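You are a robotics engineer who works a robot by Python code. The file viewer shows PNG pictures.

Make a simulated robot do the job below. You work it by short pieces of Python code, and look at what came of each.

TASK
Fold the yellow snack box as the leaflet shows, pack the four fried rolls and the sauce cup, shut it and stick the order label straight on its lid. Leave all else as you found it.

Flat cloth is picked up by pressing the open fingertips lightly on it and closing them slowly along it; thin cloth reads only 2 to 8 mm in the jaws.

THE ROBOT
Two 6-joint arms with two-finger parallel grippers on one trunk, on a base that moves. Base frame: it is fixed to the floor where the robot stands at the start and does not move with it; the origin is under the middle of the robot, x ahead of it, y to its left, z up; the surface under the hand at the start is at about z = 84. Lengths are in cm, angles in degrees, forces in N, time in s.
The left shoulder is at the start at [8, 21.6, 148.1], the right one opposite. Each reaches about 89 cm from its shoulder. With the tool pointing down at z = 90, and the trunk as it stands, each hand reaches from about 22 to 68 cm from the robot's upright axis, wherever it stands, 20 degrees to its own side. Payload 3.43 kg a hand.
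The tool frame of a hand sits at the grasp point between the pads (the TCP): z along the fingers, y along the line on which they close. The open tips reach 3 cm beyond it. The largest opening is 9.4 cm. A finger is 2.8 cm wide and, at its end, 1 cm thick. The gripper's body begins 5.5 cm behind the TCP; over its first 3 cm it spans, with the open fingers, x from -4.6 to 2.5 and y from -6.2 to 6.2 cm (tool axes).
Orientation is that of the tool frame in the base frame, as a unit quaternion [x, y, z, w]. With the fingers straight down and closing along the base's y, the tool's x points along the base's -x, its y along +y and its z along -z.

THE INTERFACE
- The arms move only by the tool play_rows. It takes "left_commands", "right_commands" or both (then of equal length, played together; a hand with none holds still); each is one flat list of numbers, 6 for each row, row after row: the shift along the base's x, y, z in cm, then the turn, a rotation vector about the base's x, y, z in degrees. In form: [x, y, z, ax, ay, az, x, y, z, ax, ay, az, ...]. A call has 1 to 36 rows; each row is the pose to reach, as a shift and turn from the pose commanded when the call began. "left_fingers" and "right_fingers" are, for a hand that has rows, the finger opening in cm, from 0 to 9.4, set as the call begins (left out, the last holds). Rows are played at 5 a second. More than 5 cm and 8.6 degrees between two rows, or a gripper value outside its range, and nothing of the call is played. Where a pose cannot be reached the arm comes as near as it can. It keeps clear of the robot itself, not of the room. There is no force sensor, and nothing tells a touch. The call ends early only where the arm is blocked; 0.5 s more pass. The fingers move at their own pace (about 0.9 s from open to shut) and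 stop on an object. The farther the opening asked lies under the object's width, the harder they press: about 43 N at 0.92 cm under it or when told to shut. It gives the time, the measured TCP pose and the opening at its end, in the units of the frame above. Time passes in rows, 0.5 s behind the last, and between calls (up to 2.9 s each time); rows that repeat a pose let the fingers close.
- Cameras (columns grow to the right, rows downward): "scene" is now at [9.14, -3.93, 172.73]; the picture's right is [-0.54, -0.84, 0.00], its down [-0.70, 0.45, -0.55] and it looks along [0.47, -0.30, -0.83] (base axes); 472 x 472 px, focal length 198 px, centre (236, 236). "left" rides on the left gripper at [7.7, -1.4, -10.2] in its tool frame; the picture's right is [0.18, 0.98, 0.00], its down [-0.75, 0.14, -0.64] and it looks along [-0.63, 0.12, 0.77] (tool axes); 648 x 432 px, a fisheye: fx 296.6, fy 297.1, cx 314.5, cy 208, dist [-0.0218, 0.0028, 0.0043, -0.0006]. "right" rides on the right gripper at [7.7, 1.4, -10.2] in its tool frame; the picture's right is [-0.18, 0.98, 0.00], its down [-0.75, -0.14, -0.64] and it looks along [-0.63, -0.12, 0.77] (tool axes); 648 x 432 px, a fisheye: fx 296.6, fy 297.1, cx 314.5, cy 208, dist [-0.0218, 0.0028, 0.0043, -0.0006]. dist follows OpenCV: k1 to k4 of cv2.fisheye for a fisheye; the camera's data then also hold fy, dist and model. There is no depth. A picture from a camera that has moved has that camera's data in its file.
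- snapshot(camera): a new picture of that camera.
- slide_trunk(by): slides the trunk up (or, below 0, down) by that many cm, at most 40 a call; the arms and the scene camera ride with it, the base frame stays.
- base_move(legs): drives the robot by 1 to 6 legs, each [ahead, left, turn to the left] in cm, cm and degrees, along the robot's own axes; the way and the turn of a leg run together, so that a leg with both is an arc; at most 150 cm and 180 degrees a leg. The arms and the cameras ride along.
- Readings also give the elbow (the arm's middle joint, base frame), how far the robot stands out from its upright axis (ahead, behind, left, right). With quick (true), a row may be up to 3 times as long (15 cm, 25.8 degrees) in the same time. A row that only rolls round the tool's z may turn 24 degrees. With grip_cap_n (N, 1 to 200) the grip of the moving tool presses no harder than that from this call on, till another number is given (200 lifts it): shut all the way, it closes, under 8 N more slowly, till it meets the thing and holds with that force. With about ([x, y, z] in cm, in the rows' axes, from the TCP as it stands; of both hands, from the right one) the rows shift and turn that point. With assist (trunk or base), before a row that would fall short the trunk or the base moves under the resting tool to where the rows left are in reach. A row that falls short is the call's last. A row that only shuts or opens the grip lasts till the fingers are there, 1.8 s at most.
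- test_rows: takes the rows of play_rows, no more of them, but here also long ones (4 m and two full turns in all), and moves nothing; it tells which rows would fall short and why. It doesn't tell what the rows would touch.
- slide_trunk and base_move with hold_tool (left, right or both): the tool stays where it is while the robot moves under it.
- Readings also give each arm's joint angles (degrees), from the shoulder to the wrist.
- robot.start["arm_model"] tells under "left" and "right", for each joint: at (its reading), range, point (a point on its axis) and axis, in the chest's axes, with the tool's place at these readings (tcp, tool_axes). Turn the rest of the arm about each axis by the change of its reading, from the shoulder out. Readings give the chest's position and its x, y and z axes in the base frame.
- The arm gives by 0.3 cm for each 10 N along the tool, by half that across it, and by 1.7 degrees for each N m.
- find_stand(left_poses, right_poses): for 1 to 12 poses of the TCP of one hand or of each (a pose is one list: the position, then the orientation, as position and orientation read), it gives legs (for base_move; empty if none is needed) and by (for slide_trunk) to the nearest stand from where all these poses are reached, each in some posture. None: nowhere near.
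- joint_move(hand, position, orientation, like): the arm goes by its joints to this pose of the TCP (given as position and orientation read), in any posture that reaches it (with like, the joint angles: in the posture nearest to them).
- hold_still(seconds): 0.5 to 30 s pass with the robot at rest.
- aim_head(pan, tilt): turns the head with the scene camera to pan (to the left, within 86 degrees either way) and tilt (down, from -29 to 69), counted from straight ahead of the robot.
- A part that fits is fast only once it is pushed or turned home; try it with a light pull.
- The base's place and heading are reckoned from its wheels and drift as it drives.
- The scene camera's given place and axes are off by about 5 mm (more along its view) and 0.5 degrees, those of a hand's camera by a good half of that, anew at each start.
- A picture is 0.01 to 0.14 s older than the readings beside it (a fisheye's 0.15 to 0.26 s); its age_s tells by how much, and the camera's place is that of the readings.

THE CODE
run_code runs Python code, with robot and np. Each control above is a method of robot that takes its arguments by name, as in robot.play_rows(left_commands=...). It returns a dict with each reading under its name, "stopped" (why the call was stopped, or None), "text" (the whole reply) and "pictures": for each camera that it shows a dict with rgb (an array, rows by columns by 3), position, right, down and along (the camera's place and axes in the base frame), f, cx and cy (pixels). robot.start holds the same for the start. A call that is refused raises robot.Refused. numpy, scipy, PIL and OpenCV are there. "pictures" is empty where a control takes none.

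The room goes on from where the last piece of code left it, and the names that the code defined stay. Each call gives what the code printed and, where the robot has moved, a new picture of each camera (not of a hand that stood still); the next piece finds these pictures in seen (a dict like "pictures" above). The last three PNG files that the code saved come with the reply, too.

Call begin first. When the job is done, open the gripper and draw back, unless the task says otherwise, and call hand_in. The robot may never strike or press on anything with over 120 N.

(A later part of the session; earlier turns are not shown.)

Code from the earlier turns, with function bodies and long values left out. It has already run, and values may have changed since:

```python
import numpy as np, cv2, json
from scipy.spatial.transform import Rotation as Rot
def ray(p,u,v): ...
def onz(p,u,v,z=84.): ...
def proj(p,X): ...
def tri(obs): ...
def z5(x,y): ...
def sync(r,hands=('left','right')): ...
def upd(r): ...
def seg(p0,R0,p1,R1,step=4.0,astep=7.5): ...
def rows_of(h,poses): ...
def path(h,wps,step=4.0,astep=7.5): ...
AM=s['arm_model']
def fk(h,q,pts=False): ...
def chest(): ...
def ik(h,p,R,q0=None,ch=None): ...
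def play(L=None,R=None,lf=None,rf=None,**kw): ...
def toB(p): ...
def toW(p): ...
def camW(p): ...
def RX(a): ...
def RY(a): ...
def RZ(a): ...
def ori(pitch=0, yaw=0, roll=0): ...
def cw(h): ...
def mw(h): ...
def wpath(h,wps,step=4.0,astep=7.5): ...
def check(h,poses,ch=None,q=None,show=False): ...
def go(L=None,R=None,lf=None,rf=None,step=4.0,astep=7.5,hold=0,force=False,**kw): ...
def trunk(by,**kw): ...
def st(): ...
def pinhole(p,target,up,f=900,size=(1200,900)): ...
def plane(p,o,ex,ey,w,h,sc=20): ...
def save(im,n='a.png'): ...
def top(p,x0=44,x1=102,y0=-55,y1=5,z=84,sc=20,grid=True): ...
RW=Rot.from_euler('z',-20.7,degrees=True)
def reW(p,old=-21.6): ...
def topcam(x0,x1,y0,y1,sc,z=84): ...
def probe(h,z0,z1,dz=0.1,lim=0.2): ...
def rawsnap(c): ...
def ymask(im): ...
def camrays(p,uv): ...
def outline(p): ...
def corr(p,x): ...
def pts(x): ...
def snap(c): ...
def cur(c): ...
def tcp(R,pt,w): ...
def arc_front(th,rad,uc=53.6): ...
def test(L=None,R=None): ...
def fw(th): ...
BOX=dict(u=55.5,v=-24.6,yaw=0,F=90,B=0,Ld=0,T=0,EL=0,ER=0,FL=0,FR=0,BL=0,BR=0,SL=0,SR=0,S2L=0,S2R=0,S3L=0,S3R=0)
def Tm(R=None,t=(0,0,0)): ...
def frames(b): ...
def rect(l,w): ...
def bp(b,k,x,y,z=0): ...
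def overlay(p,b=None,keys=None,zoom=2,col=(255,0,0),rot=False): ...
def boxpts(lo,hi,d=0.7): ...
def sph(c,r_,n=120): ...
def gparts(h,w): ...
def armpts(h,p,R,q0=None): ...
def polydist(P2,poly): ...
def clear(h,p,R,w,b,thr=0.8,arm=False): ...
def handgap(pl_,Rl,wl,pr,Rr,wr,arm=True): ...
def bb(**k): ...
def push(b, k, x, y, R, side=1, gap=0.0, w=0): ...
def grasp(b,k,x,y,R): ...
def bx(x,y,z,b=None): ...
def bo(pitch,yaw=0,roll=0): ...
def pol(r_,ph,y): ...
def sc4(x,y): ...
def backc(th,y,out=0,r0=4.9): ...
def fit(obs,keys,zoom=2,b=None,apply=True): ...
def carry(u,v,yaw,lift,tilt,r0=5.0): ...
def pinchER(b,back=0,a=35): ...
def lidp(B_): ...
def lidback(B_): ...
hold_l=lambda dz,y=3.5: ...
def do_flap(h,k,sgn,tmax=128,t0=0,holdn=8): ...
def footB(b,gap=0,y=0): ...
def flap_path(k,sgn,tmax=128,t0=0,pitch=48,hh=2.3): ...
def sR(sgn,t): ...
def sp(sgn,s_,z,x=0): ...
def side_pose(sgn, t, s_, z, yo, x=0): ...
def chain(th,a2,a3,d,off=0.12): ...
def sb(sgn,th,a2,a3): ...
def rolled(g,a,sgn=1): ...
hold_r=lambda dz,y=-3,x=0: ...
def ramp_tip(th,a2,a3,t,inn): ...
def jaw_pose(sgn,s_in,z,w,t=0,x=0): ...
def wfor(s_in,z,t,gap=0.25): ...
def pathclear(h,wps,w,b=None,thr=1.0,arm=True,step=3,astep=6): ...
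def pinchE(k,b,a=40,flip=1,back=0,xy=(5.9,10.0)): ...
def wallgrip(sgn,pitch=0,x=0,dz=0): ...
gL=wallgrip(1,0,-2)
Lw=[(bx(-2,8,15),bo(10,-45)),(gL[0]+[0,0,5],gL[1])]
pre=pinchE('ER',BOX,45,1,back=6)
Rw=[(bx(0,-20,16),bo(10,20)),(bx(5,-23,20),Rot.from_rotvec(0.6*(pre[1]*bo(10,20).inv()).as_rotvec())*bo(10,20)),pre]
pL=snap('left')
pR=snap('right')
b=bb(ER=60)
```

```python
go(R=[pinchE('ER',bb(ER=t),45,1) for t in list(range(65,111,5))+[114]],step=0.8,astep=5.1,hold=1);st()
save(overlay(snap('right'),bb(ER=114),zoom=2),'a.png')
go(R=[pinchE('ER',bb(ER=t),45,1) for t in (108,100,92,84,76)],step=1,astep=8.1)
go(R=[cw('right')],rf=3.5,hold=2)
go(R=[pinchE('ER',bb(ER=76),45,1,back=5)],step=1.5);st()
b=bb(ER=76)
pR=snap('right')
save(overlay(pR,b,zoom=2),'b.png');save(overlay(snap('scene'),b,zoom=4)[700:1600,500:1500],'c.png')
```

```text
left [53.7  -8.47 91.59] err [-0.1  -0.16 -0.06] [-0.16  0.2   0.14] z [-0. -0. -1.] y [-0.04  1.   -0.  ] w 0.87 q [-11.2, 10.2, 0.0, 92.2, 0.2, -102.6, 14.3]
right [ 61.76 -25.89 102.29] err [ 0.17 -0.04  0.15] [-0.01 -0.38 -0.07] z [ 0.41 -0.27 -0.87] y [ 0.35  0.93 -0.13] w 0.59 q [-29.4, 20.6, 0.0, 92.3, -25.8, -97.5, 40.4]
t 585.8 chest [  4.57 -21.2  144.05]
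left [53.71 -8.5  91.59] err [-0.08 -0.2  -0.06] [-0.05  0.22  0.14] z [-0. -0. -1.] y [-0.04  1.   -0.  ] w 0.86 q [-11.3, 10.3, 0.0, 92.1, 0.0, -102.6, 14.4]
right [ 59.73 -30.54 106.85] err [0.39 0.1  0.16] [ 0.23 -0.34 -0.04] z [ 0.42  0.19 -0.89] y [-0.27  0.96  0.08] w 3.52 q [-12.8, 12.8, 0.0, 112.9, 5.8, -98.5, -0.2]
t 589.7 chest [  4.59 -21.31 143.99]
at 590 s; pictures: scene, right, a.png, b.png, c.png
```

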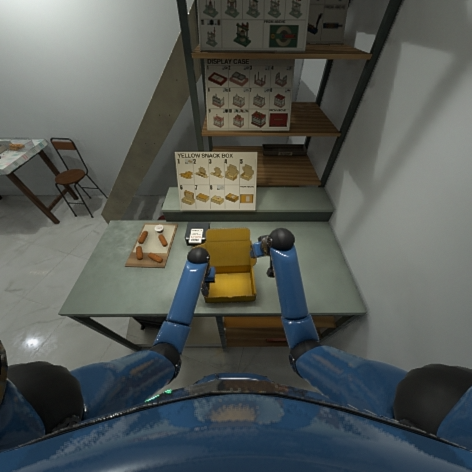

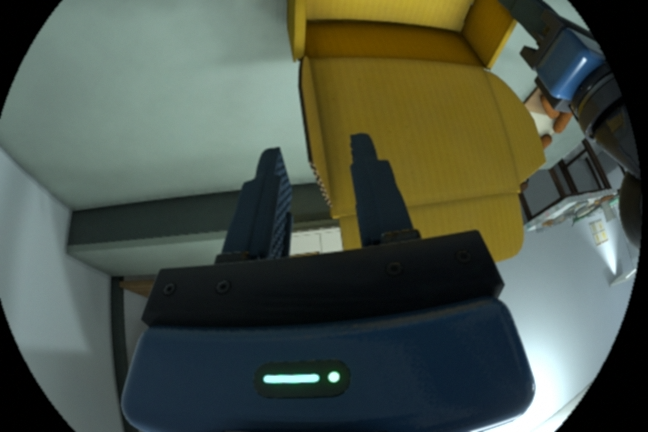

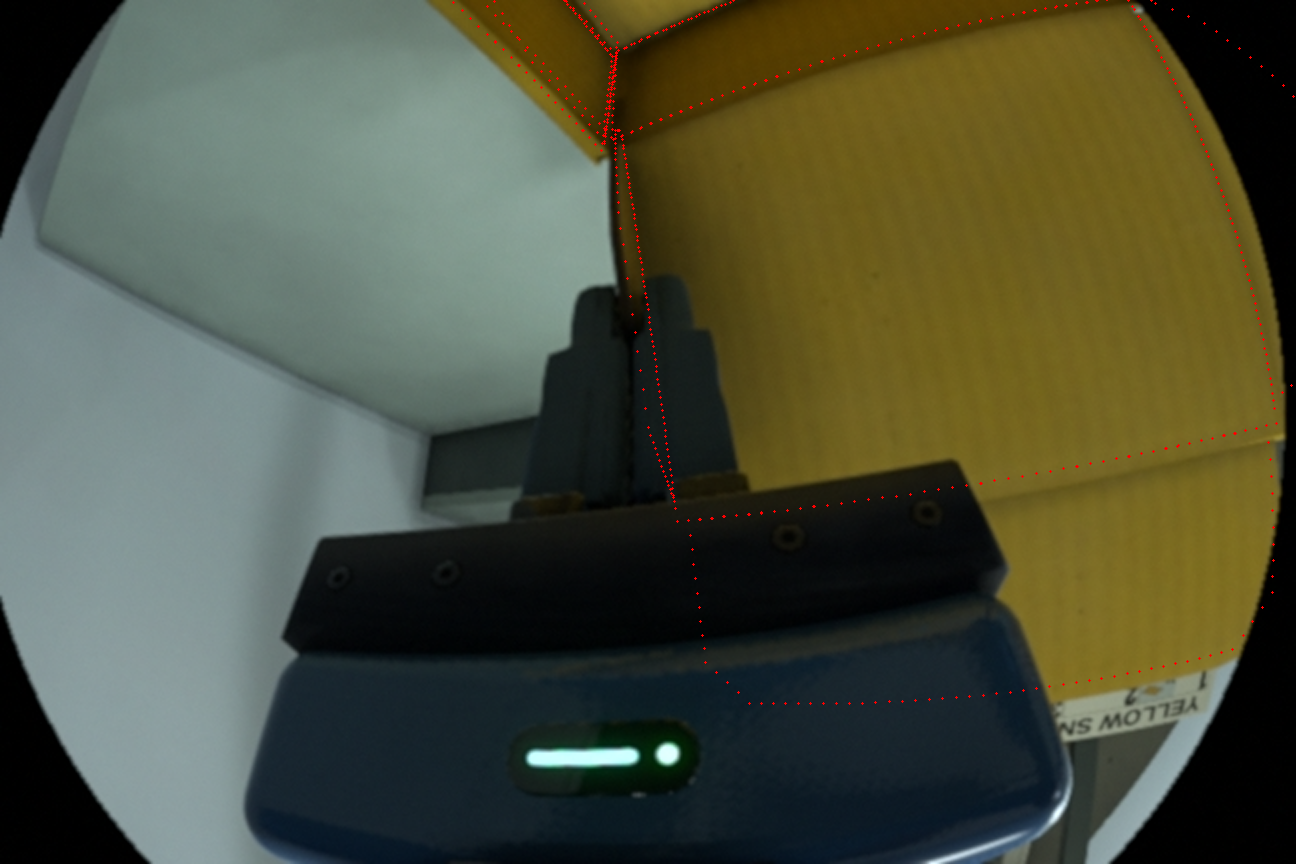

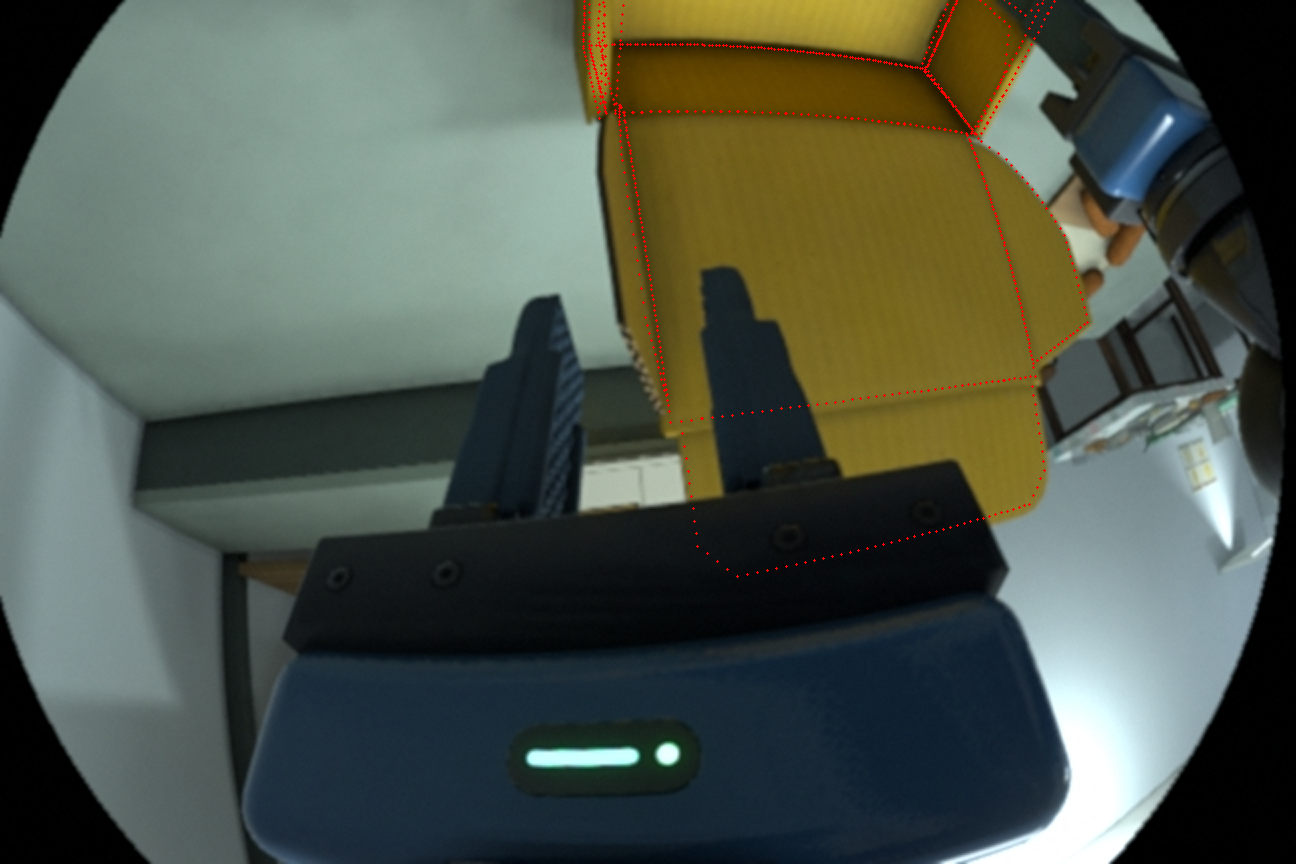

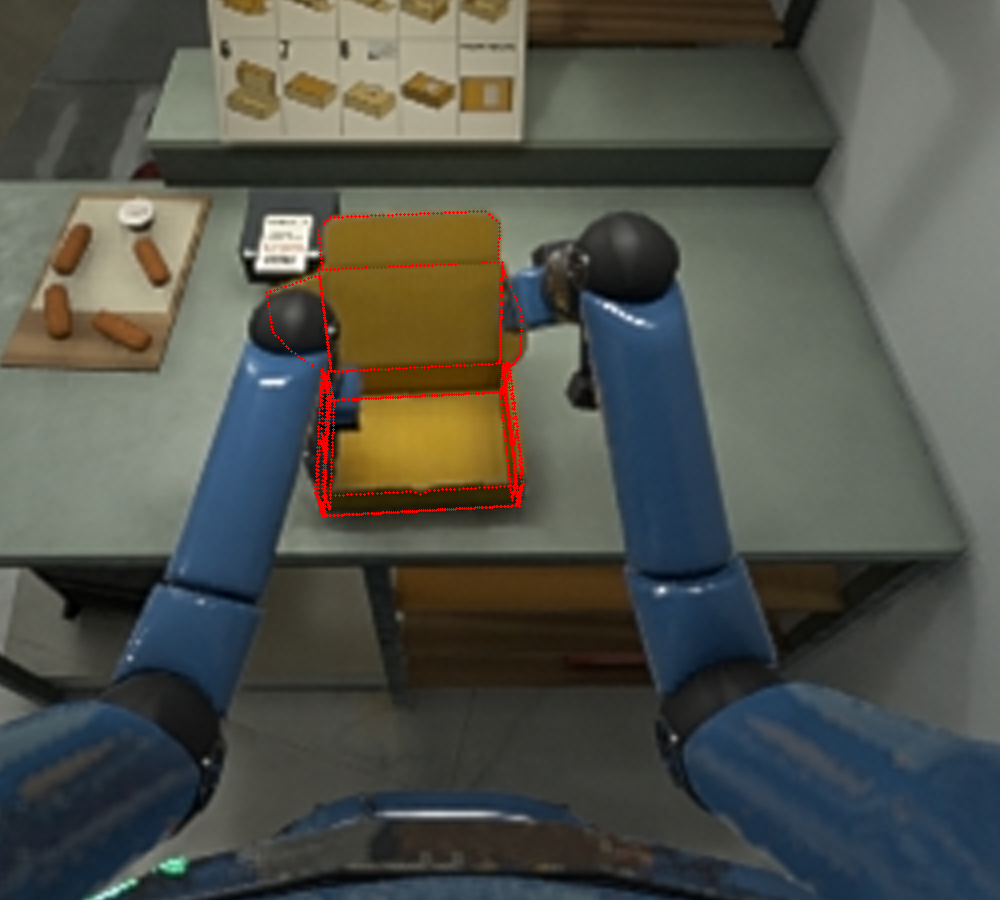

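```python
BOX['ER']=74
fit([(pR,'ER',5.85,11.3,622,325),(pR,'ER',(4.4,3.6),(5.85,6.0),601,170),(pR,'Ld',13.95,-9.7,668,434),(pR,'EL',5.85,-11.3,1088,322)],['ER','Ld'])
gR=wallgrip(-1,0,-2)
Rw=[(bx(-2,-11,16),gR[1]),(gR[0]+[0,0,4],gR[1])]
print(pathclear('right',Rw,3.5,thr=1.5))
go(R=Rw,step=2.5);go(R=[gR],step=1.5);go(R=[gR],rf=0,hold=7,grip_cap_n=30)
go(L=[cw('left')],lf=3,hold=2)
pre=pinchE('EL',BOX,45,-1,back=6)
for fl in(1,-1):
    x_=pinchE('EL',bb(EL=90),45,fl);print(fl,x_[1].as_matrix()[:,0].round(2))
R0=bo(10,-20)
Lw=[(gL[0]+[0,0,6],gL[1]),(bx(0,19,16),R0),(bx(5,23,20),Rot.from_rotvec(0.6*(pre[1]*R0.inv()).as_rotvec())*R0),pre]
print(pathclear('left',Lw,3,thr=2))
q=None
for t in (0,30,60,90,114):
    b=bb(EL=t);p_,R_=pinchE('EL',b,45,-1);q,e=ik('left',toB(p_),RW*R_,q)
    cl={k:v for k,v in clear('left',p_,R_,0.2,b,thr=1.0,arm=True).items() if not(k[0]=='f' and k.endswith('EL'))}
    print(t,q.round(),round(e,2),cl,handgap(p_,R_,0.2,*gR,1))
st()
```

```text
{'ER': 69.26, 'Ld': -20.31} res [ 0.  -0.1 -0.1  0.8 -5.6 -1.3  0.2]
{'f-:ER': 1.4}
1 [0.9  0.04 0.43]
-1 [-0.9  -0.04 -0.43]
{'f+:FL': 1.3, 'f+:SL': 1.2, 'f+:S2L': 1.2, 'f+:S3L': 1.9, 'f-:FL': 1.5, 'f-:SL': 1.6, 'f-:S2L': 0.9, 'f-:S3L': 0.9}
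0 [  12.   42.    0.   45.   44. -108.  -85.] 0.0 {} 19.9
30 [  11.   22.    0.   85.   39. -102.  -51.] 0.0 {} 18.6
60 [  2.  12.   0. 105.  20. -94. -20.] 0.0 {} 16.3
90 [-13.  11.   0. 108.  -7. -93.  14.] 0.0 {} 10.8
114 [ -23.   17.    0.   98.  -25. -100.   39.] 0.0 {} 5.1
left [53.71 -8.44 91.68] err [-0.08 -0.14  0.03] [-0.16  0.2  -0.09] z [-0. -0. -1.] y [-0.04  1.   -0.  ] w 2.96 q [-11.3, 10.3, 0.0, 92.1, 0.2, -102.5, 14.3]
right [ 54.7  -29.14  91.73] err [0.03 0.27 0.08] [ 0.02 -0.11 -0.2 ] z [ 0.  0. -1.] y [-0.04  1.    0.  ] w 0.83 q [-18.5, 14.6, 0.0, 86.3, 0.0, -100.7, 15.5]
t 596.4 chest [  4.6  -21.31 143.99]
at 596 s; pictures: scene, right, left
```

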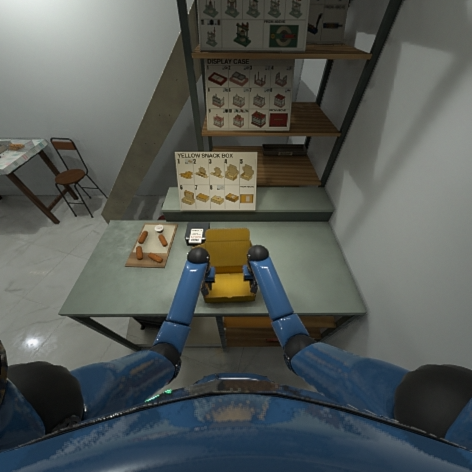

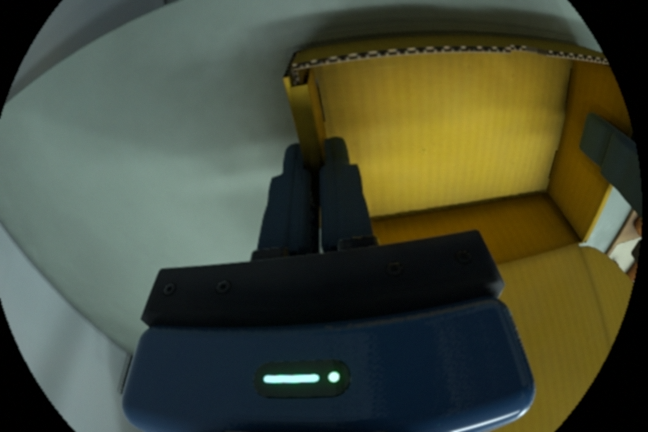

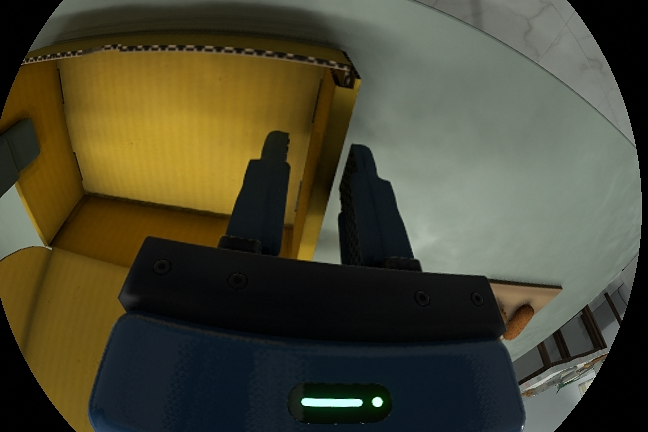

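```python
BOX['ER']=71;BOX['Ld']=-19.8
go(L=Lw,step=2.5);st()
pL=snap('left')
save(overlay(pL,zoom=2),'a.png')
```

```text
0 [ -11.   11.    0.   95.   -0. -106.   14.] 0.0
1 [ -11.   11.    0.   98.   -0. -109.   14.] 0.0
2 [ -11.   12.    0.  101.   -0. -113.   14.] 0.0
3 [  -8.   11.    0.  103.    0. -112.    6.] 0.0
4 [  -5.   10.    0.  106.    1. -111.   -2.] 0.0
5 [  -1.    9.    0.  107.    2. -109.  -10.] 0.0
6 [   2.    9.    0.  109.    3. -108.  -18.] 0.0
7 [   6.   11.    0.  107.    9. -109.  -25.] 0.0
8 [   9.   13.    0.  105.   15. -110.  -31.] 0.0
9 [  12.   15.    0.  102.   21. -112.  -38.] 0.0
10 [  15.   18.    0.   98.   26. -113.  -44.] 0.0
11 [  17.   21.    0.   94.   31. -115.  -50.] 0.0
12 [  19.   24.    0.   89.   36. -115.  -56.] 0.67
13 [  18.   28.    0.   80.   39. -115.  -62.] 0.55
14 [  18.   33.    0.   70.   41. -115.  -69.] 0.35
15 [  17.   39.    0.   59.   43. -115.  -76.] 0.0
16 [  16.   47.    0.   43.   44. -113.  -86.] 0.0
Traceback (most recent call last):
  File "code120", line 2, in <module>
    go(L=Lw,step=2.5);st()
    ~~^^^^^^^^^^^^^^^
  File "code7", line 28, in go
    check(h,x,show=True);raise RuntimeError('unreachable %s %.2f jump %.0f'%(h,e,j))
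                         ^^^^^^^^^^^^^^^^^^^^^^^^^^^^^^^^^^^^^^^^^^^^^^^^^^^^^^^^^^^
RuntimeError: unreachable left 0.67 jump 16
at 596 s; pictures: none, as the robot has not moved
```

```python
Lw[2]=(bx(4,23,17.5),Lw[2][1])
print(pathclear('left',Lw,3,thr=2))
go(L=Lw,step=2.5);st()
pL=snap('left')
save(overlay(pL,zoom=2),'a.png')
```

```text
{'f+:FL': 1.3, 'f+:SL': 1.2, 'f+:S2L': 1.2, 'f+:S3L': 1.9, 'f-:FL': 1.5, 'f-:SL': 1.6, 'f-:S2L': 0.9, 'f-:S3L': 0.9}
left [ 66.95   1.32 104.49] err [-0.16 -0.22  0.1 ] [-0.21 -0.04 -0.1 ] z [-0.21 -0.72 -0.66] y [ 0.94  0.04 -0.33] w 2.96 q [16.0, 46.3, 0.0, 44.3, 44.1, -113.1, -85.3]
right [ 54.74 -29.13  91.73] err [0.07 0.27 0.08] [ 0.14 -0.09 -0.09] z [ 0.  0. -1.] y [-0.04  1.    0.  ] w 0.83 q [-18.5, 14.6, 0.0, 86.3, 0.1, -100.7, 15.5]
t 600.3 chest [  4.54 -21.19 143.98]
at 600 s; pictures: scene, left, a.png
```

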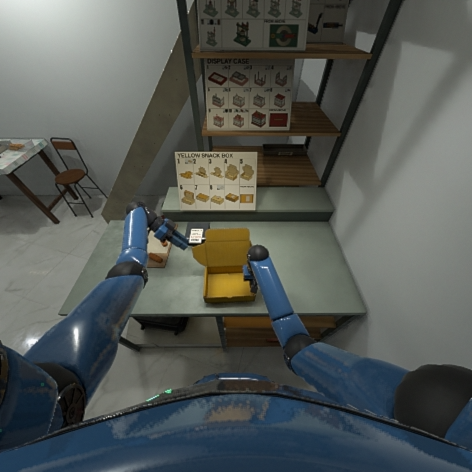

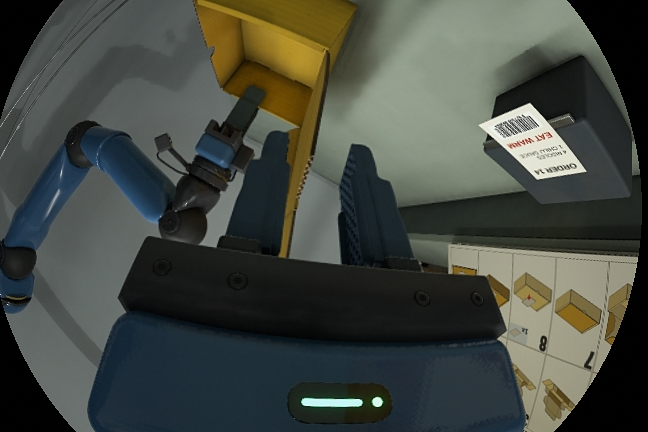

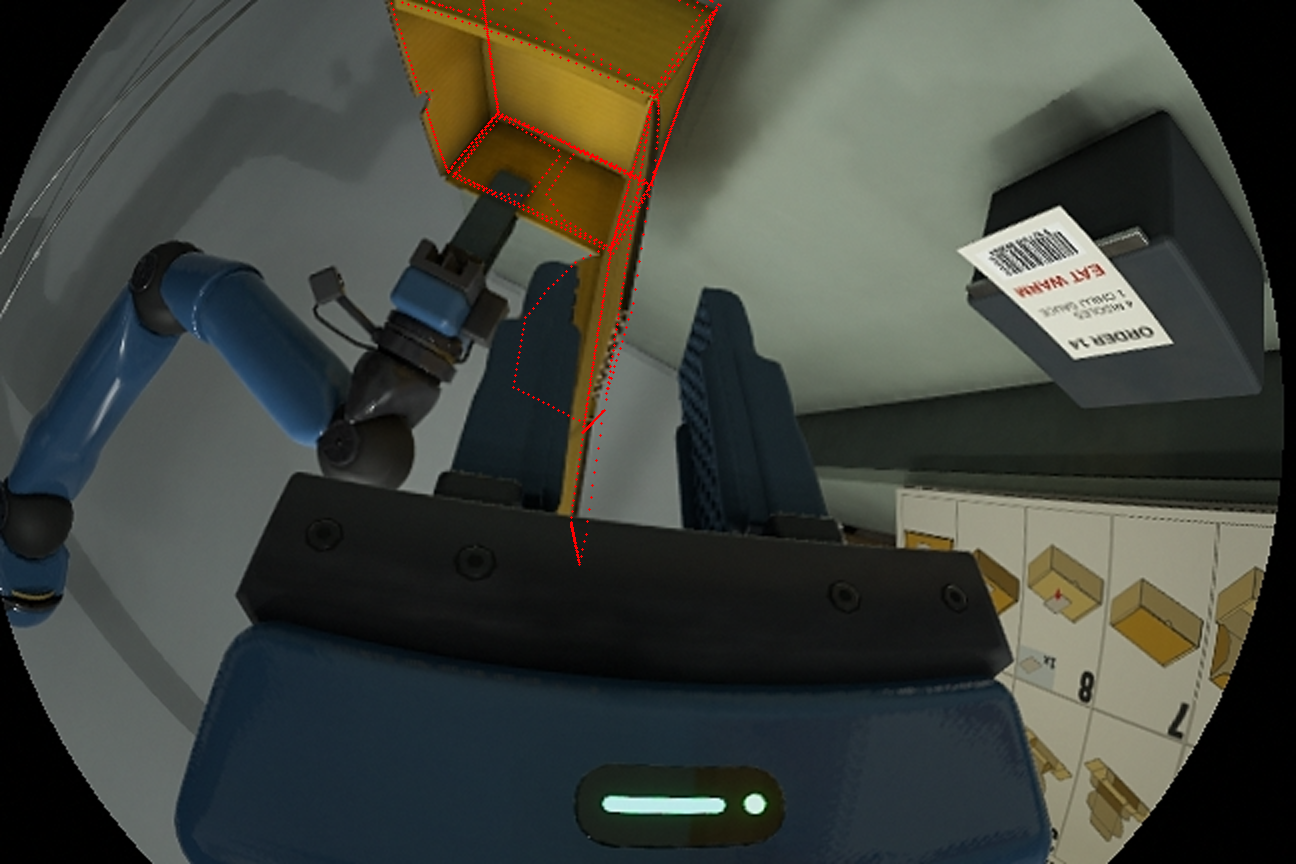

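```python
pLab1=pL
go(L=[pinchE('EL',BOX,45,-1)],step=1.5)
go(L=[cw('left')],lf=0,hold=8,grip_cap_n=20);st()
go(L=[pinchE('EL',bb(EL=t),45,-1) for t in list(range(5,111,5))+[116]],step=0.8,astep=5.1,hold=1);st()
save(overlay(snap('left'),bb(EL=116),zoom=2),'a.png')
go(L=[pinchE('EL',bb(EL=t),45,-1) for t in (108,100,92,84,76)],step=1,astep=8.1)
go(L=[cw('left')],lf=3.5,hold=2)
go(L=[pinchE('EL',bb(EL=76),45,-1,back=5)],step=1.5);st()
b=bb(EL=73)
pL=snap('left')
save(overlay(pL,b,zoom=2),'b.png');save(overlay(snap('scene'),b,zoom=4)[700:1600,500:1500],'c.png')
```

```text
left [ 65.61  -2.7  100.67] err [-0.19  0.06  0.26] [ 0.02 -0.16 -0.2 ] z [-0.2  -0.72 -0.67] y [ 0.95  0.04 -0.32] w 0.63 q [12.3, 40.5, 0.0, 48.1, 44.3, -108.8, -84.5]
right [ 54.7  -29.13  91.73] err [0.03 0.28 0.08] [ 0.14 -0.09  0.03] z [ 0.  0. -1.] y [-0.04  1.    0.  ] w 0.83 q [-18.4, 14.6, 0.0, 86.3, 0.1, -100.7, 15.3]
t 604.8 chest [  4.44 -21.26 144.03]
left [ 61.01 -11.4  102.21] err [-0.13  0.05  0.09] [ 0.22  0.08 -0.1 ] z [ 0.36  0.33 -0.87] y [-0.45  0.88  0.15] w 0.63 q [-23.6, 17.2, 0.0, 97.1, -27.0, -100.5, 41.0]
right [ 54.7  -29.18  91.73] err [0.04 0.23 0.08] [ 0.05 -0.22 -0.31] z [ 0.  0. -1.] y [-0.04  1.    0.  ] w 0.83 q [-18.5, 14.6, 0.0, 86.3, 0.0, -100.7, 15.7]
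t 609.9 chest [  4.45 -21.3  144.03]
left [ 58.35  -6.46 106.77] err [-0.08  0.22  0.06] [ 0.22 -0.15 -0.18] z [ 0.43 -0.15 -0.89] y [ 0.19  0.98 -0.07] w 3.53 q [-5.1, 9.1, 0.0, 118.0, 6.3, -100.7, -1.7]
right [ 54.69 -29.13  91.73] err [0.02 0.27 0.08] [ 0.14 -0.09 -0.2 ] z [ 0.  0. -1.] y [-0.04  1.    0.  ] w 0.83 q [-18.5, 14.6, 0.0, 86.3, 0.1, -100.7, 15.6]
t 613.7 chest [  4.41 -21.27 144.03]
at 614 s; pictures: scene, left, a.png, b.png, c.png
```

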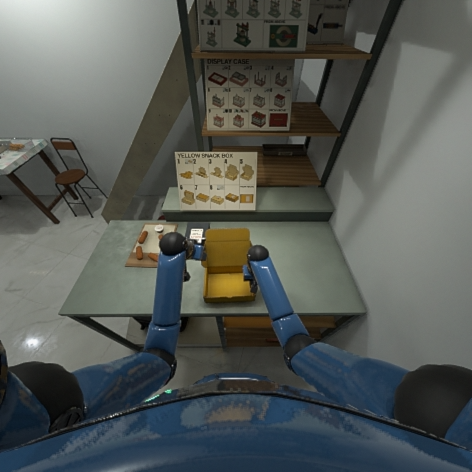

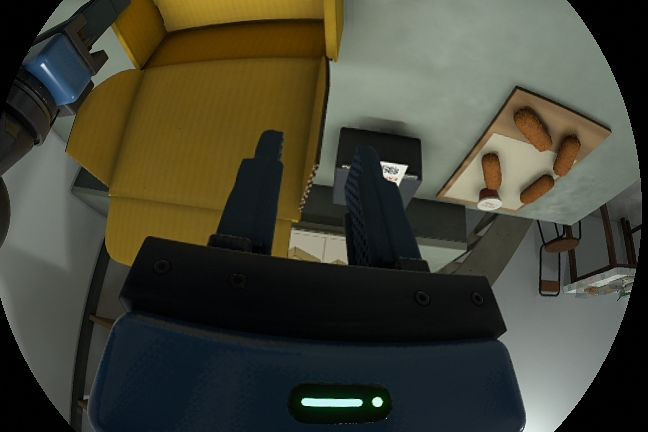

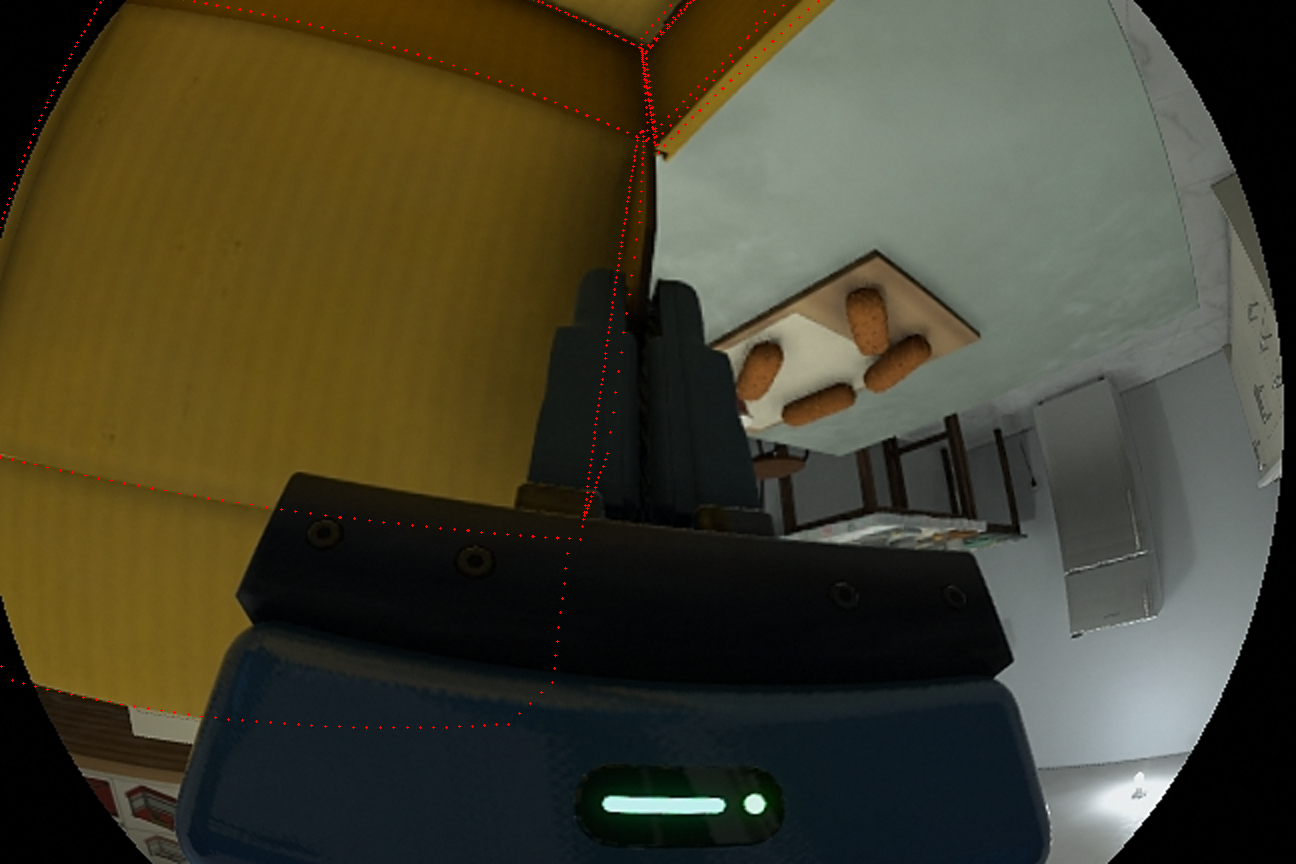

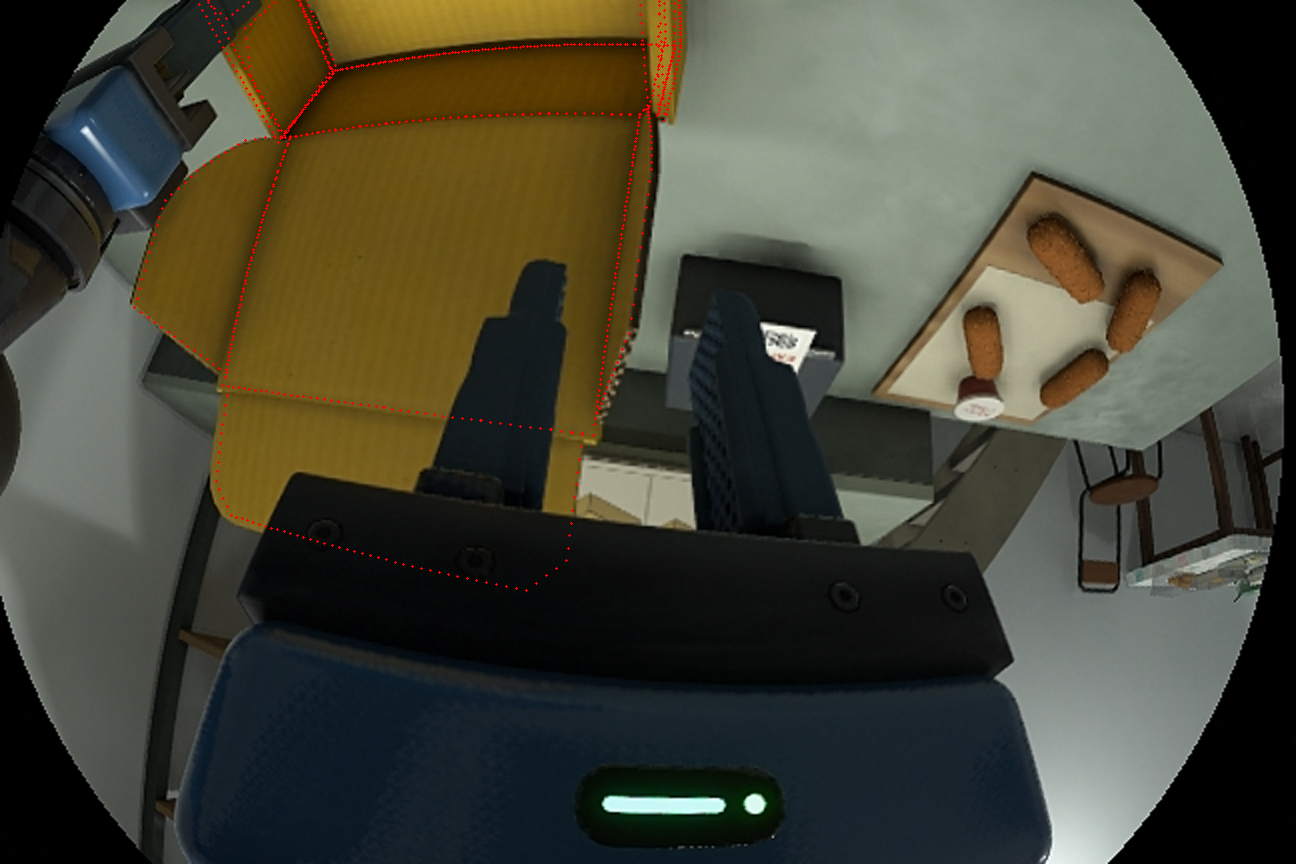

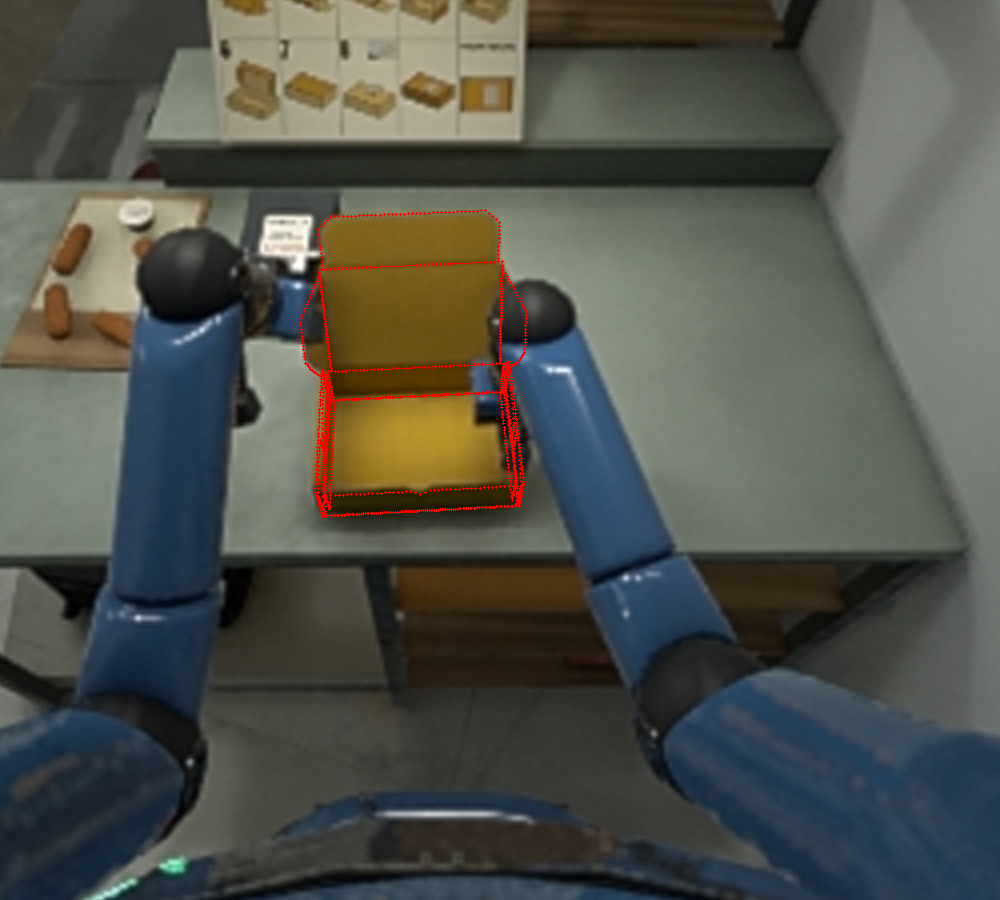

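```python
BOX['EL']=71;pTray1=pL
def pinchT(b,a=15,flip=1,back=0,xy=(3.9,9.7),sg=1):
    M=frames(b)['T'];ex,ey,n=M[:3,0],M[:3,1]*sg,M[:3,2];a=np.radians(a)
    z=-(np.cos(a)*ey+np.sin(a)*ex);y=n*flip;x=np.cross(y,z)
    return (bp(b,'T',xy[0],sg*xy[1])-back*z,Rot.from_matrix(np.stack([x,y,z],1)))
for flip in (1,-1):
  for a in (0,15,30):
    q=None;out=[]
    for t,bk in ((0,6),(0,0),(30,0),(60,0),(100,0),(62,6)):
        b=bb(T=t);p_,R_=pinchT(b,a,flip,bk);q,e=ik('left',toB(p_),RW*R_,q)
        cl={k:v for k,v in clear('left',p_,R_,3 if bk else 0.2,b,thr=1.5,arm=True).items() if not(k[0]=='f' and k.endswith(':T'))}
        out.append((t,q.round().astype(int).tolist(),round(e,2),cl,R_.as_matrix()[:,0].round(2)))
    print(flip,a)
    for o in out: print('   ',o)
```

```text
1 0
    (0, [19, 47, 0, 24, 85, -105, 89], np.float64(0.0), {}, array([0.32, 0.01, 0.95]))
    (0, [13, 40, 0, 36, 88, -99, 95], np.float64(0.0), {}, array([0.32, 0.01, 0.95]))
    (30, [13, 34, 0, 48, 89, -100, 71], np.float64(0.0), {}, array([-0.19, -0.01,  0.98]))
    (60, [13, 30, 0, 53, 89, -100, 42], np.float64(0.0), {}, array([-0.66, -0.03,  0.75]))
    (100, [14, 29, 0, 51, 88, -100, -2], np.float64(0.0), {'f+:EL': -0.1, 'f-:EL': 1.0}, array([-0.99, -0.04,  0.15]))
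    (62, [20, 34, 0, 47, 87, -106, 37], np.float64(0.0), {}, array([-0.68, -0.03,  0.73]))
1 15
    (0, [17, 45, 0, 39, 73, -107, 99], np.float64(0.0), {}, array([ 0.32, -0.25,  0.91]))
    (0, [12, 41, 0, 45, 74, -102, 102], np.float64(0.0), {}, array([ 0.32, -0.25,  0.91]))
    (30, [13, 30, 0, 65, 76, -97, 81], np.float64(0.0), {}, array([-0.18, -0.27,  0.95]))
    (60, [13, 22, 0, 73, 79, -91, 53], np.float64(0.0), {}, array([-0.62, -0.28,  0.73]))
    (100, [14, 17, 0, 70, 88, -86, 6], np.float64(0.0), {'f+:Ld': 1.5, 'f+:EL': -0.1, 'f-:EL': 1.1}, array([-0.94, -0.3 ,  0.15]))
    (62, [20, 22, 0, 75, 80, -98, 51], np.float64(0.0), {}, array([-0.65, -0.29,  0.7 ]))
1 30
    (0, [14, 47, 0, 47, 61, -111, 104], np.float64(0.0), {}, array([ 0.3 , -0.49,  0.82]))
    (0, [10, 43, 0, 50, 61, -106, 105], np.float64(0.0), {'f+:Ld': 1.1, 'f-:Ld': 1.1}, array([ 0.3 , -0.49,  0.82]))
    (30, [10, 28, 0, 76, 62, -98, 89], np.float64(0.0), {'f+:Ld': 1.1, 'f-:Ld': 1.1}, array([-0.15, -0.51,  0.85]))
    (60, [12, 16, 0, 88, 65, -84, 63], np.float64(0.0), {'f+:Ld': 1.1, 'f-:Ld': 1.1}, array([-0.55, -0.52,  0.65]))
    (100, [13, 8, 0, 84, 84, -70, 12], np.float64(0.0), {'f+:Ld': 0.9, 'f+:EL': -0.1, 'f-:Ld': 1.1, 'f-:EL': 1.1}, array([-0.83, -0.53,  0.13]))
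    (62, [19, 15, 0, 94, 68, -91, 62], np.float64(0.0), {}, array([-0.57, -0.52,  0.63]))
-1 0
    (0, [19, 47, 0, 24, 85, -105, -91], np.float64(0.0), {}, array([-0.32, -0.01, -0.95]))
    (0, [13, 40, 0, 36, 88, -99, -85], np.float64(0.0), {}, array([-0.32, -0.01, -0.95]))
    (30, [13, 34, 0, 48, 89, -100, -109], np.float64(0.0), {}, array([ 0.19,  0.01, -0.98]))
    (60, [13, 30, 0, 53, 89, -100, -138], np.float64(0.0), {}, array([ 0.66,  0.03, -0.75]))
    (100, [14, 25, 0, 61, 87, -99, -172], np.float64(2.12), {'f+:EL': 1.0, 'f-:EL': -0.1}, array([ 0.99,  0.04, -0.15]))
    (62, [20, 34, 0, 47, 87, -106, -143], np.float64(0.0), {}, array([ 0.68,  0.03, -0.73]))
-1 15
    (0, [17, 45, 0, 39, 73, -107, -81], np.float64(0.0), {}, array([-0.32,  0.25, -0.91]))
    (0, [12, 41, 0, 45, 74, -102, -78], np.float64(0.0), {}, array([-0.32,  0.25, -0.91]))
    (30, [13, 30, 0, 65, 76, -97, -99], np.float64(0.0), {}, array([ 0.18,  0.27, -0.95]))
    (60, [13, 22, 0, 73, 79, -91, -127], np.float64(0.0), {}, array([ 0.62,  0.28, -0.73]))
    (100, [14, 17, 0, 71, 87, -86, -172], np.float64(0.41), {'f+:EL': 1.1, 'f-:Ld': 1.5, 'f-:EL': -0.1}, array([ 0.94,  0.3 , -0.15]))
    (62, [20, 22, 0, 75, 80, -98, -129], np.float64(0.0), {}, array([ 0.65,  0.29, -0.7 ]))
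-1 30
    (0, [14, 47, 0, 47, 61, -111, -76], np.float64(0.0), {}, array([-0.3 ,  0.49, -0.82]))
    (0, [10, 43, 0, 50, 61, -106, -75], np.float64(0.0), {'f+:Ld': 1.1, 'f-:Ld': 1.1}, array([-0.3 ,  0.49, -0.82]))
    (30, [10, 28, 0, 76, 62, -98, -91], np.float64(0.0), {'f+:Ld': 1.1, 'f-:Ld': 1.1}, array([ 0.15,  0.51, -0.85]))
    (60, [12, 16, 0, 88, 65, -84, -117], np.float64(0.0), {'f+:Ld': 1.1, 'f-:Ld': 1.1}, array([ 0.55,  0.52, -0.65]))
    (100, [13, 8, 0, 84, 84, -70, -168], np.float64(0.0), {'f+:Ld': 1.1, 'f+:EL': 1.1, 'f-:Ld': 0.9, 'f-:EL': -0.1}, array([ 0.83,  0.53, -0.13]))
    (62, [19, 15, 0, 94, 68, -91, -118], np.float64(0.0), {}, array([ 0.57,  0.52, -0.63]))
at 614 s; pictures: none, as the robot has not moved
```

```python
for a,xy in ((30,(5.2,9.2)),(35,(5.7,9.0)),(40,(5.9,8.8))):
    q=None;print(a,xy)
    for t,bk in ((0,5),(0,0),(30,0),(60,0),(95,0),(102,0),(62,5)):
        b=bb(T=t);p_,R_=pinchT(b,a,1,bk,xy);q,e=ik('left',toB(p_),RW*R_,q)
        cl={k:v for k,v in clear('left',p_,R_,3 if bk else 0.2,b,thr=1.5,arm=True).items() if not(k[0]=='f' and k.endswith(':T'))}
        print('   ',t,q.round().astype(int).tolist(),round(e,2),cl,handgap(p_,R_,0.2,*gR,1))
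```

```text
30 (5.2, 9.2)
    0 [13, 47, 0, 48, 62, -110, 106] 0.0 {} 21.0
    0 [9, 43, 0, 50, 62, -106, 107] 0.0 {} 17.3
    30 [10, 28, 0, 79, 62, -99, 92] 0.0 {} 15.8
    60 [11, 15, 0, 92, 65, -85, 65] 0.0 {} 14.1
    95 [12, 6, 0, 89, 81, -71, 20] 0.0 {'f+:EL': 0.4} 13.0
    102 [12, 6, 0, 86, 85, -69, 10] 0.0 {'f+:EL': -0.1, 'f-:EL': 1.2} 13.0
    62 [17, 14, 0, 97, 67, -91, 64] 0.0 {} 17.7
35 (5.7, 9.0)
    0 [12, 48, 0, 50, 58, -112, 108] 0.0 {} 20.8
    0 [8, 45, 0, 52, 57, -108, 108] 0.0 {} 17.2
    30 [9, 28, 0, 83, 57, -100, 95] 0.0 {} 15.6
    60 [10, 13, 0, 97, 60, -84, 69] 0.0 {} 14.0
    95 [11, 3, 0, 94, 78, -65, 23] 0.0 {'f+:EL': 0.6} 12.8
    102 [11, 3, 0, 91, 84, -63, 11] 0.0 {'f+:EL': -0.0, 'f-:EL': 1.4} 12.7
    62 [16, 12, 0, 103, 62, -89, 68] 0.0 {} 17.3
40 (5.9, 8.8)
    0 [10, 50, 0, 50, 53, -114, 108] 0.0 {} 20.5
    0 [7, 46, 0, 52, 53, -110, 109] 0.0 {} 17.1
    30 [7, 28, 0, 86, 52, -101, 97] 0.0 {} 15.5
    60 [8, 12, 0, 101, 54, -82, 73] 0.0 {} 13.9
    95 [9, 0, 0, 98, 74, -59, 26] 0.0 {'f+:EL': 0.8} 12.7
    102 [9, 0, 0, 94, 82, -57, 13] 0.0 {'f+:EL': 0.3, 'f-:EL': 1.5} 12.6
    62 [14, 10, 0, 108, 57, -88, 72] 0.0 {} 16.8
at 614 s; pictures: none, as the robot has not moved
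```

```python
PT=lambda t,bk=0:pinchT(bb(T=t),35,1,bk,(6.0,9.2))
Lw=[(np.array([57.,0,107]),Rot.from_rotvec(0.4*(PT(90,9)[1]*cw('left')[1].inv()).as_rotvec())*cw('left')[1]),PT(85,9),PT(55,8),PT(25,6),PT(0,5)]
print(pathclear('left',Lw,3.5,thr=2))
go(L=Lw,step=2.5,astep=8);st()
pL=snap('left')
save(overlay(pL,zoom=2),'a.png')
```

```text
{'f-:EL': 1.9}
left [ 69.92  -5.03 112.54] err [-0.11 -0.14 -0.01] [-0.    0.17 -0.02] z [-0.15 -0.83 -0.54] y [-0.94 -0.04  0.33] w 3.53 q [11.6, 48.0, 0.0, 50.9, 57.9, -112.7, 108.7]
right [ 54.73 -29.13  91.73] err [0.06 0.27 0.08] [ 0.02 -0.11 -0.09] z [ 0.  0. -1.] y [-0.04  1.    0.  ] w 0.83 q [-18.5, 14.6, 0.0, 86.3, 0.0, -100.7, 15.5]
t 619.0 chest [  4.48 -21.28 144.03]
at 619 s; pictures: scene, left, a.png
```

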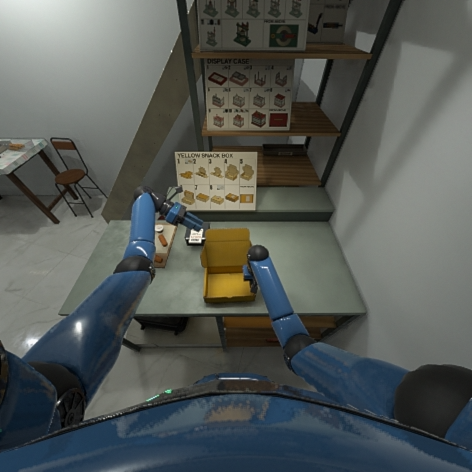

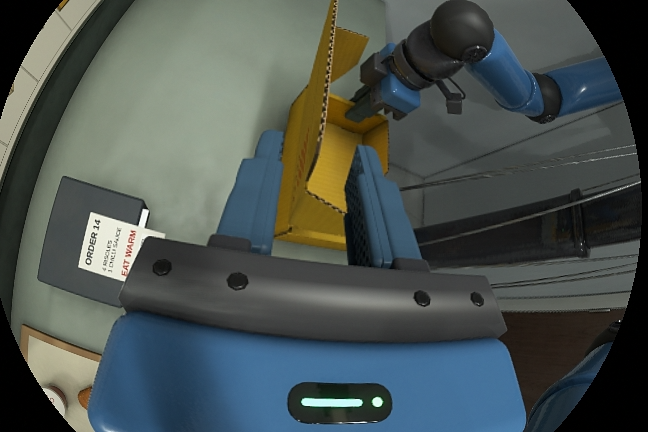

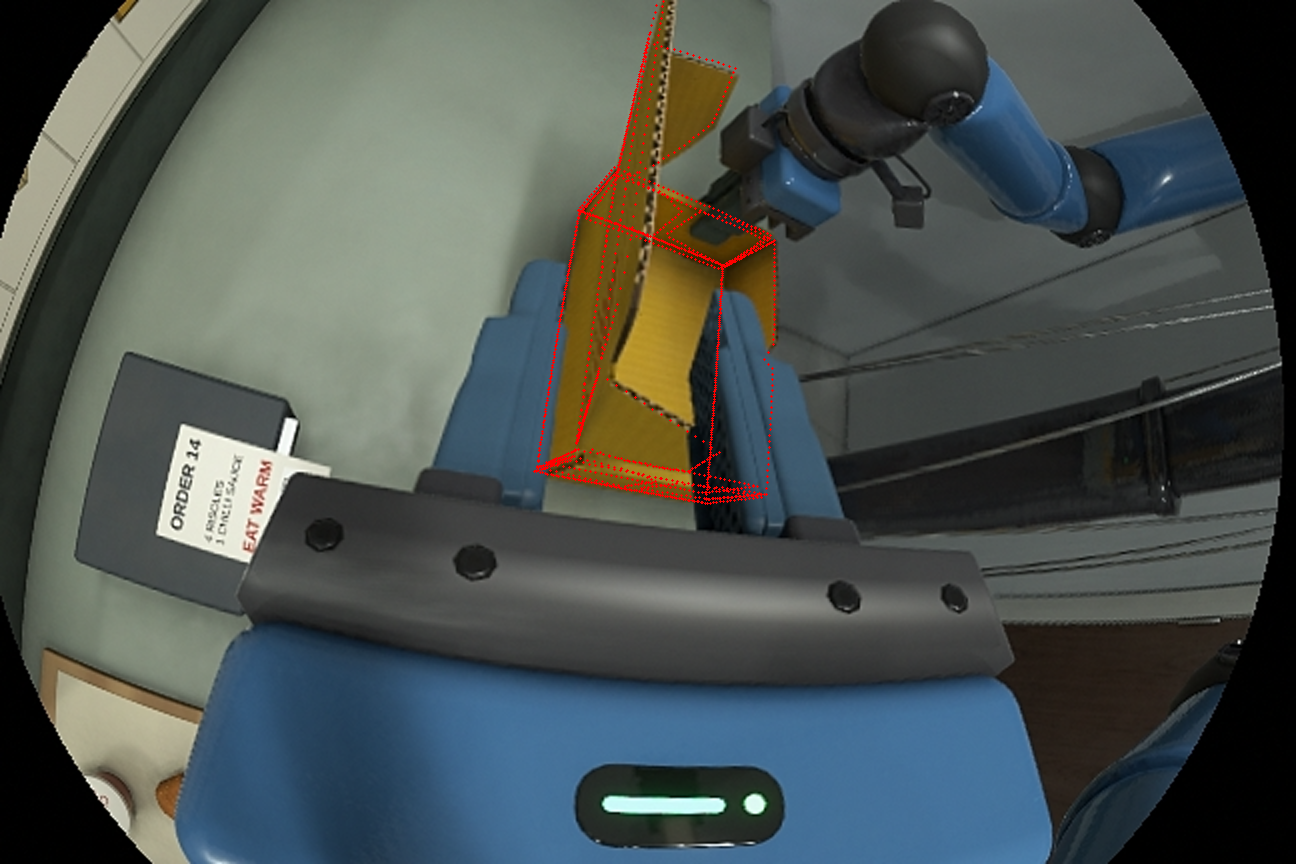

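```python
pLab2=pL
go(L=[PT(0,0)],step=1.5)
go(L=[cw('left')],lf=0,hold=8,grip_cap_n=25);st()
go(L=[PT(t) for t in list(range(5,96,5))+[98]],step=0.8,astep=5.1,hold=1);st()
save(overlay(snap('left'),bb(T=98),zoom=2),'a.png')
go(L=[PT(t) for t in (90,82,74,66,58)],step=1,astep=8.1)
go(L=[cw('left')],lf=3.5,hold=2)
go(L=[PT(58,6)],step=1.5);st()
b=bb(T=58)
pL=snap('left')
save(overlay(pL,b,zoom=2),'b.png');save(overlay(snap('scene'),b,zoom=4)[700:1600,500:1500],'c.png')
```

```text
left [ 69.38  -9.24 109.88] err [ 0.1  -0.22  0.05] [ 0.12  0.06 -0.34] z [-0.16 -0.82 -0.54] y [-0.95 -0.03  0.32] w 0.18 q [7.9, 44.9, 0.0, 51.9, 57.5, -108.6, 108.7]
right [ 54.7  -29.14  91.73] err [0.03 0.27 0.08] [ 0.02 -0.11 -0.09] z [ 0.  0. -1.] y [-0.04  1.    0.  ] w 0.83 q [-18.5, 14.6, 0.0, 86.3, 0.0, -100.7, 15.4]
t 623.5 chest [  4.43 -21.28 144.03]
left [ 61.52  -9.34 105.41] err [0.07 0.01 0.13] [ 0.07  0.23 -0.08] z [ 0.6  -0.8  -0.11] y [-0.19 -0.01 -0.98] w 0.18 q [11.1, 2.2, 0.0, 94.1, 79.9, -64.7, 19.1]
right [ 54.74 -29.12  91.77] err [0.07 0.28 0.12] [ 0.02 -0.11 -0.31] z [ 0.  0. -1.] y [-0.04  1.    0.  ] w 0.83 q [-18.5, 14.7, 0.0, 86.2, 0.0, -100.7, 15.6]
t 627.9 chest [  4.41 -21.29 144.03]
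left [ 61.02  -4.43 111.46] err [-0.15  0.01 -0.01] [ 0.42 -0.14 -0.12] z [ 0.4  -0.8  -0.45] y [-0.77 -0.03 -0.63] w 3.5 q [16.9, 13.1, 0.0, 104.0, 61.9, -93.7, 73.3]
right [ 54.82 -29.21  91.75] err [0.15 0.2  0.1 ] [ 0.02 -0.11 -0.2 ] z [ 0.  0. -1.] y [-0.04  1.    0.  ] w 0.83 q [-18.4, 14.7, 0.0, 86.1, 0.0, -100.7, 15.5]
t 631.7 chest [  4.41 -21.24 144.03]
at 632 s; pictures: scene, left, a.png, b.png, c.png
```

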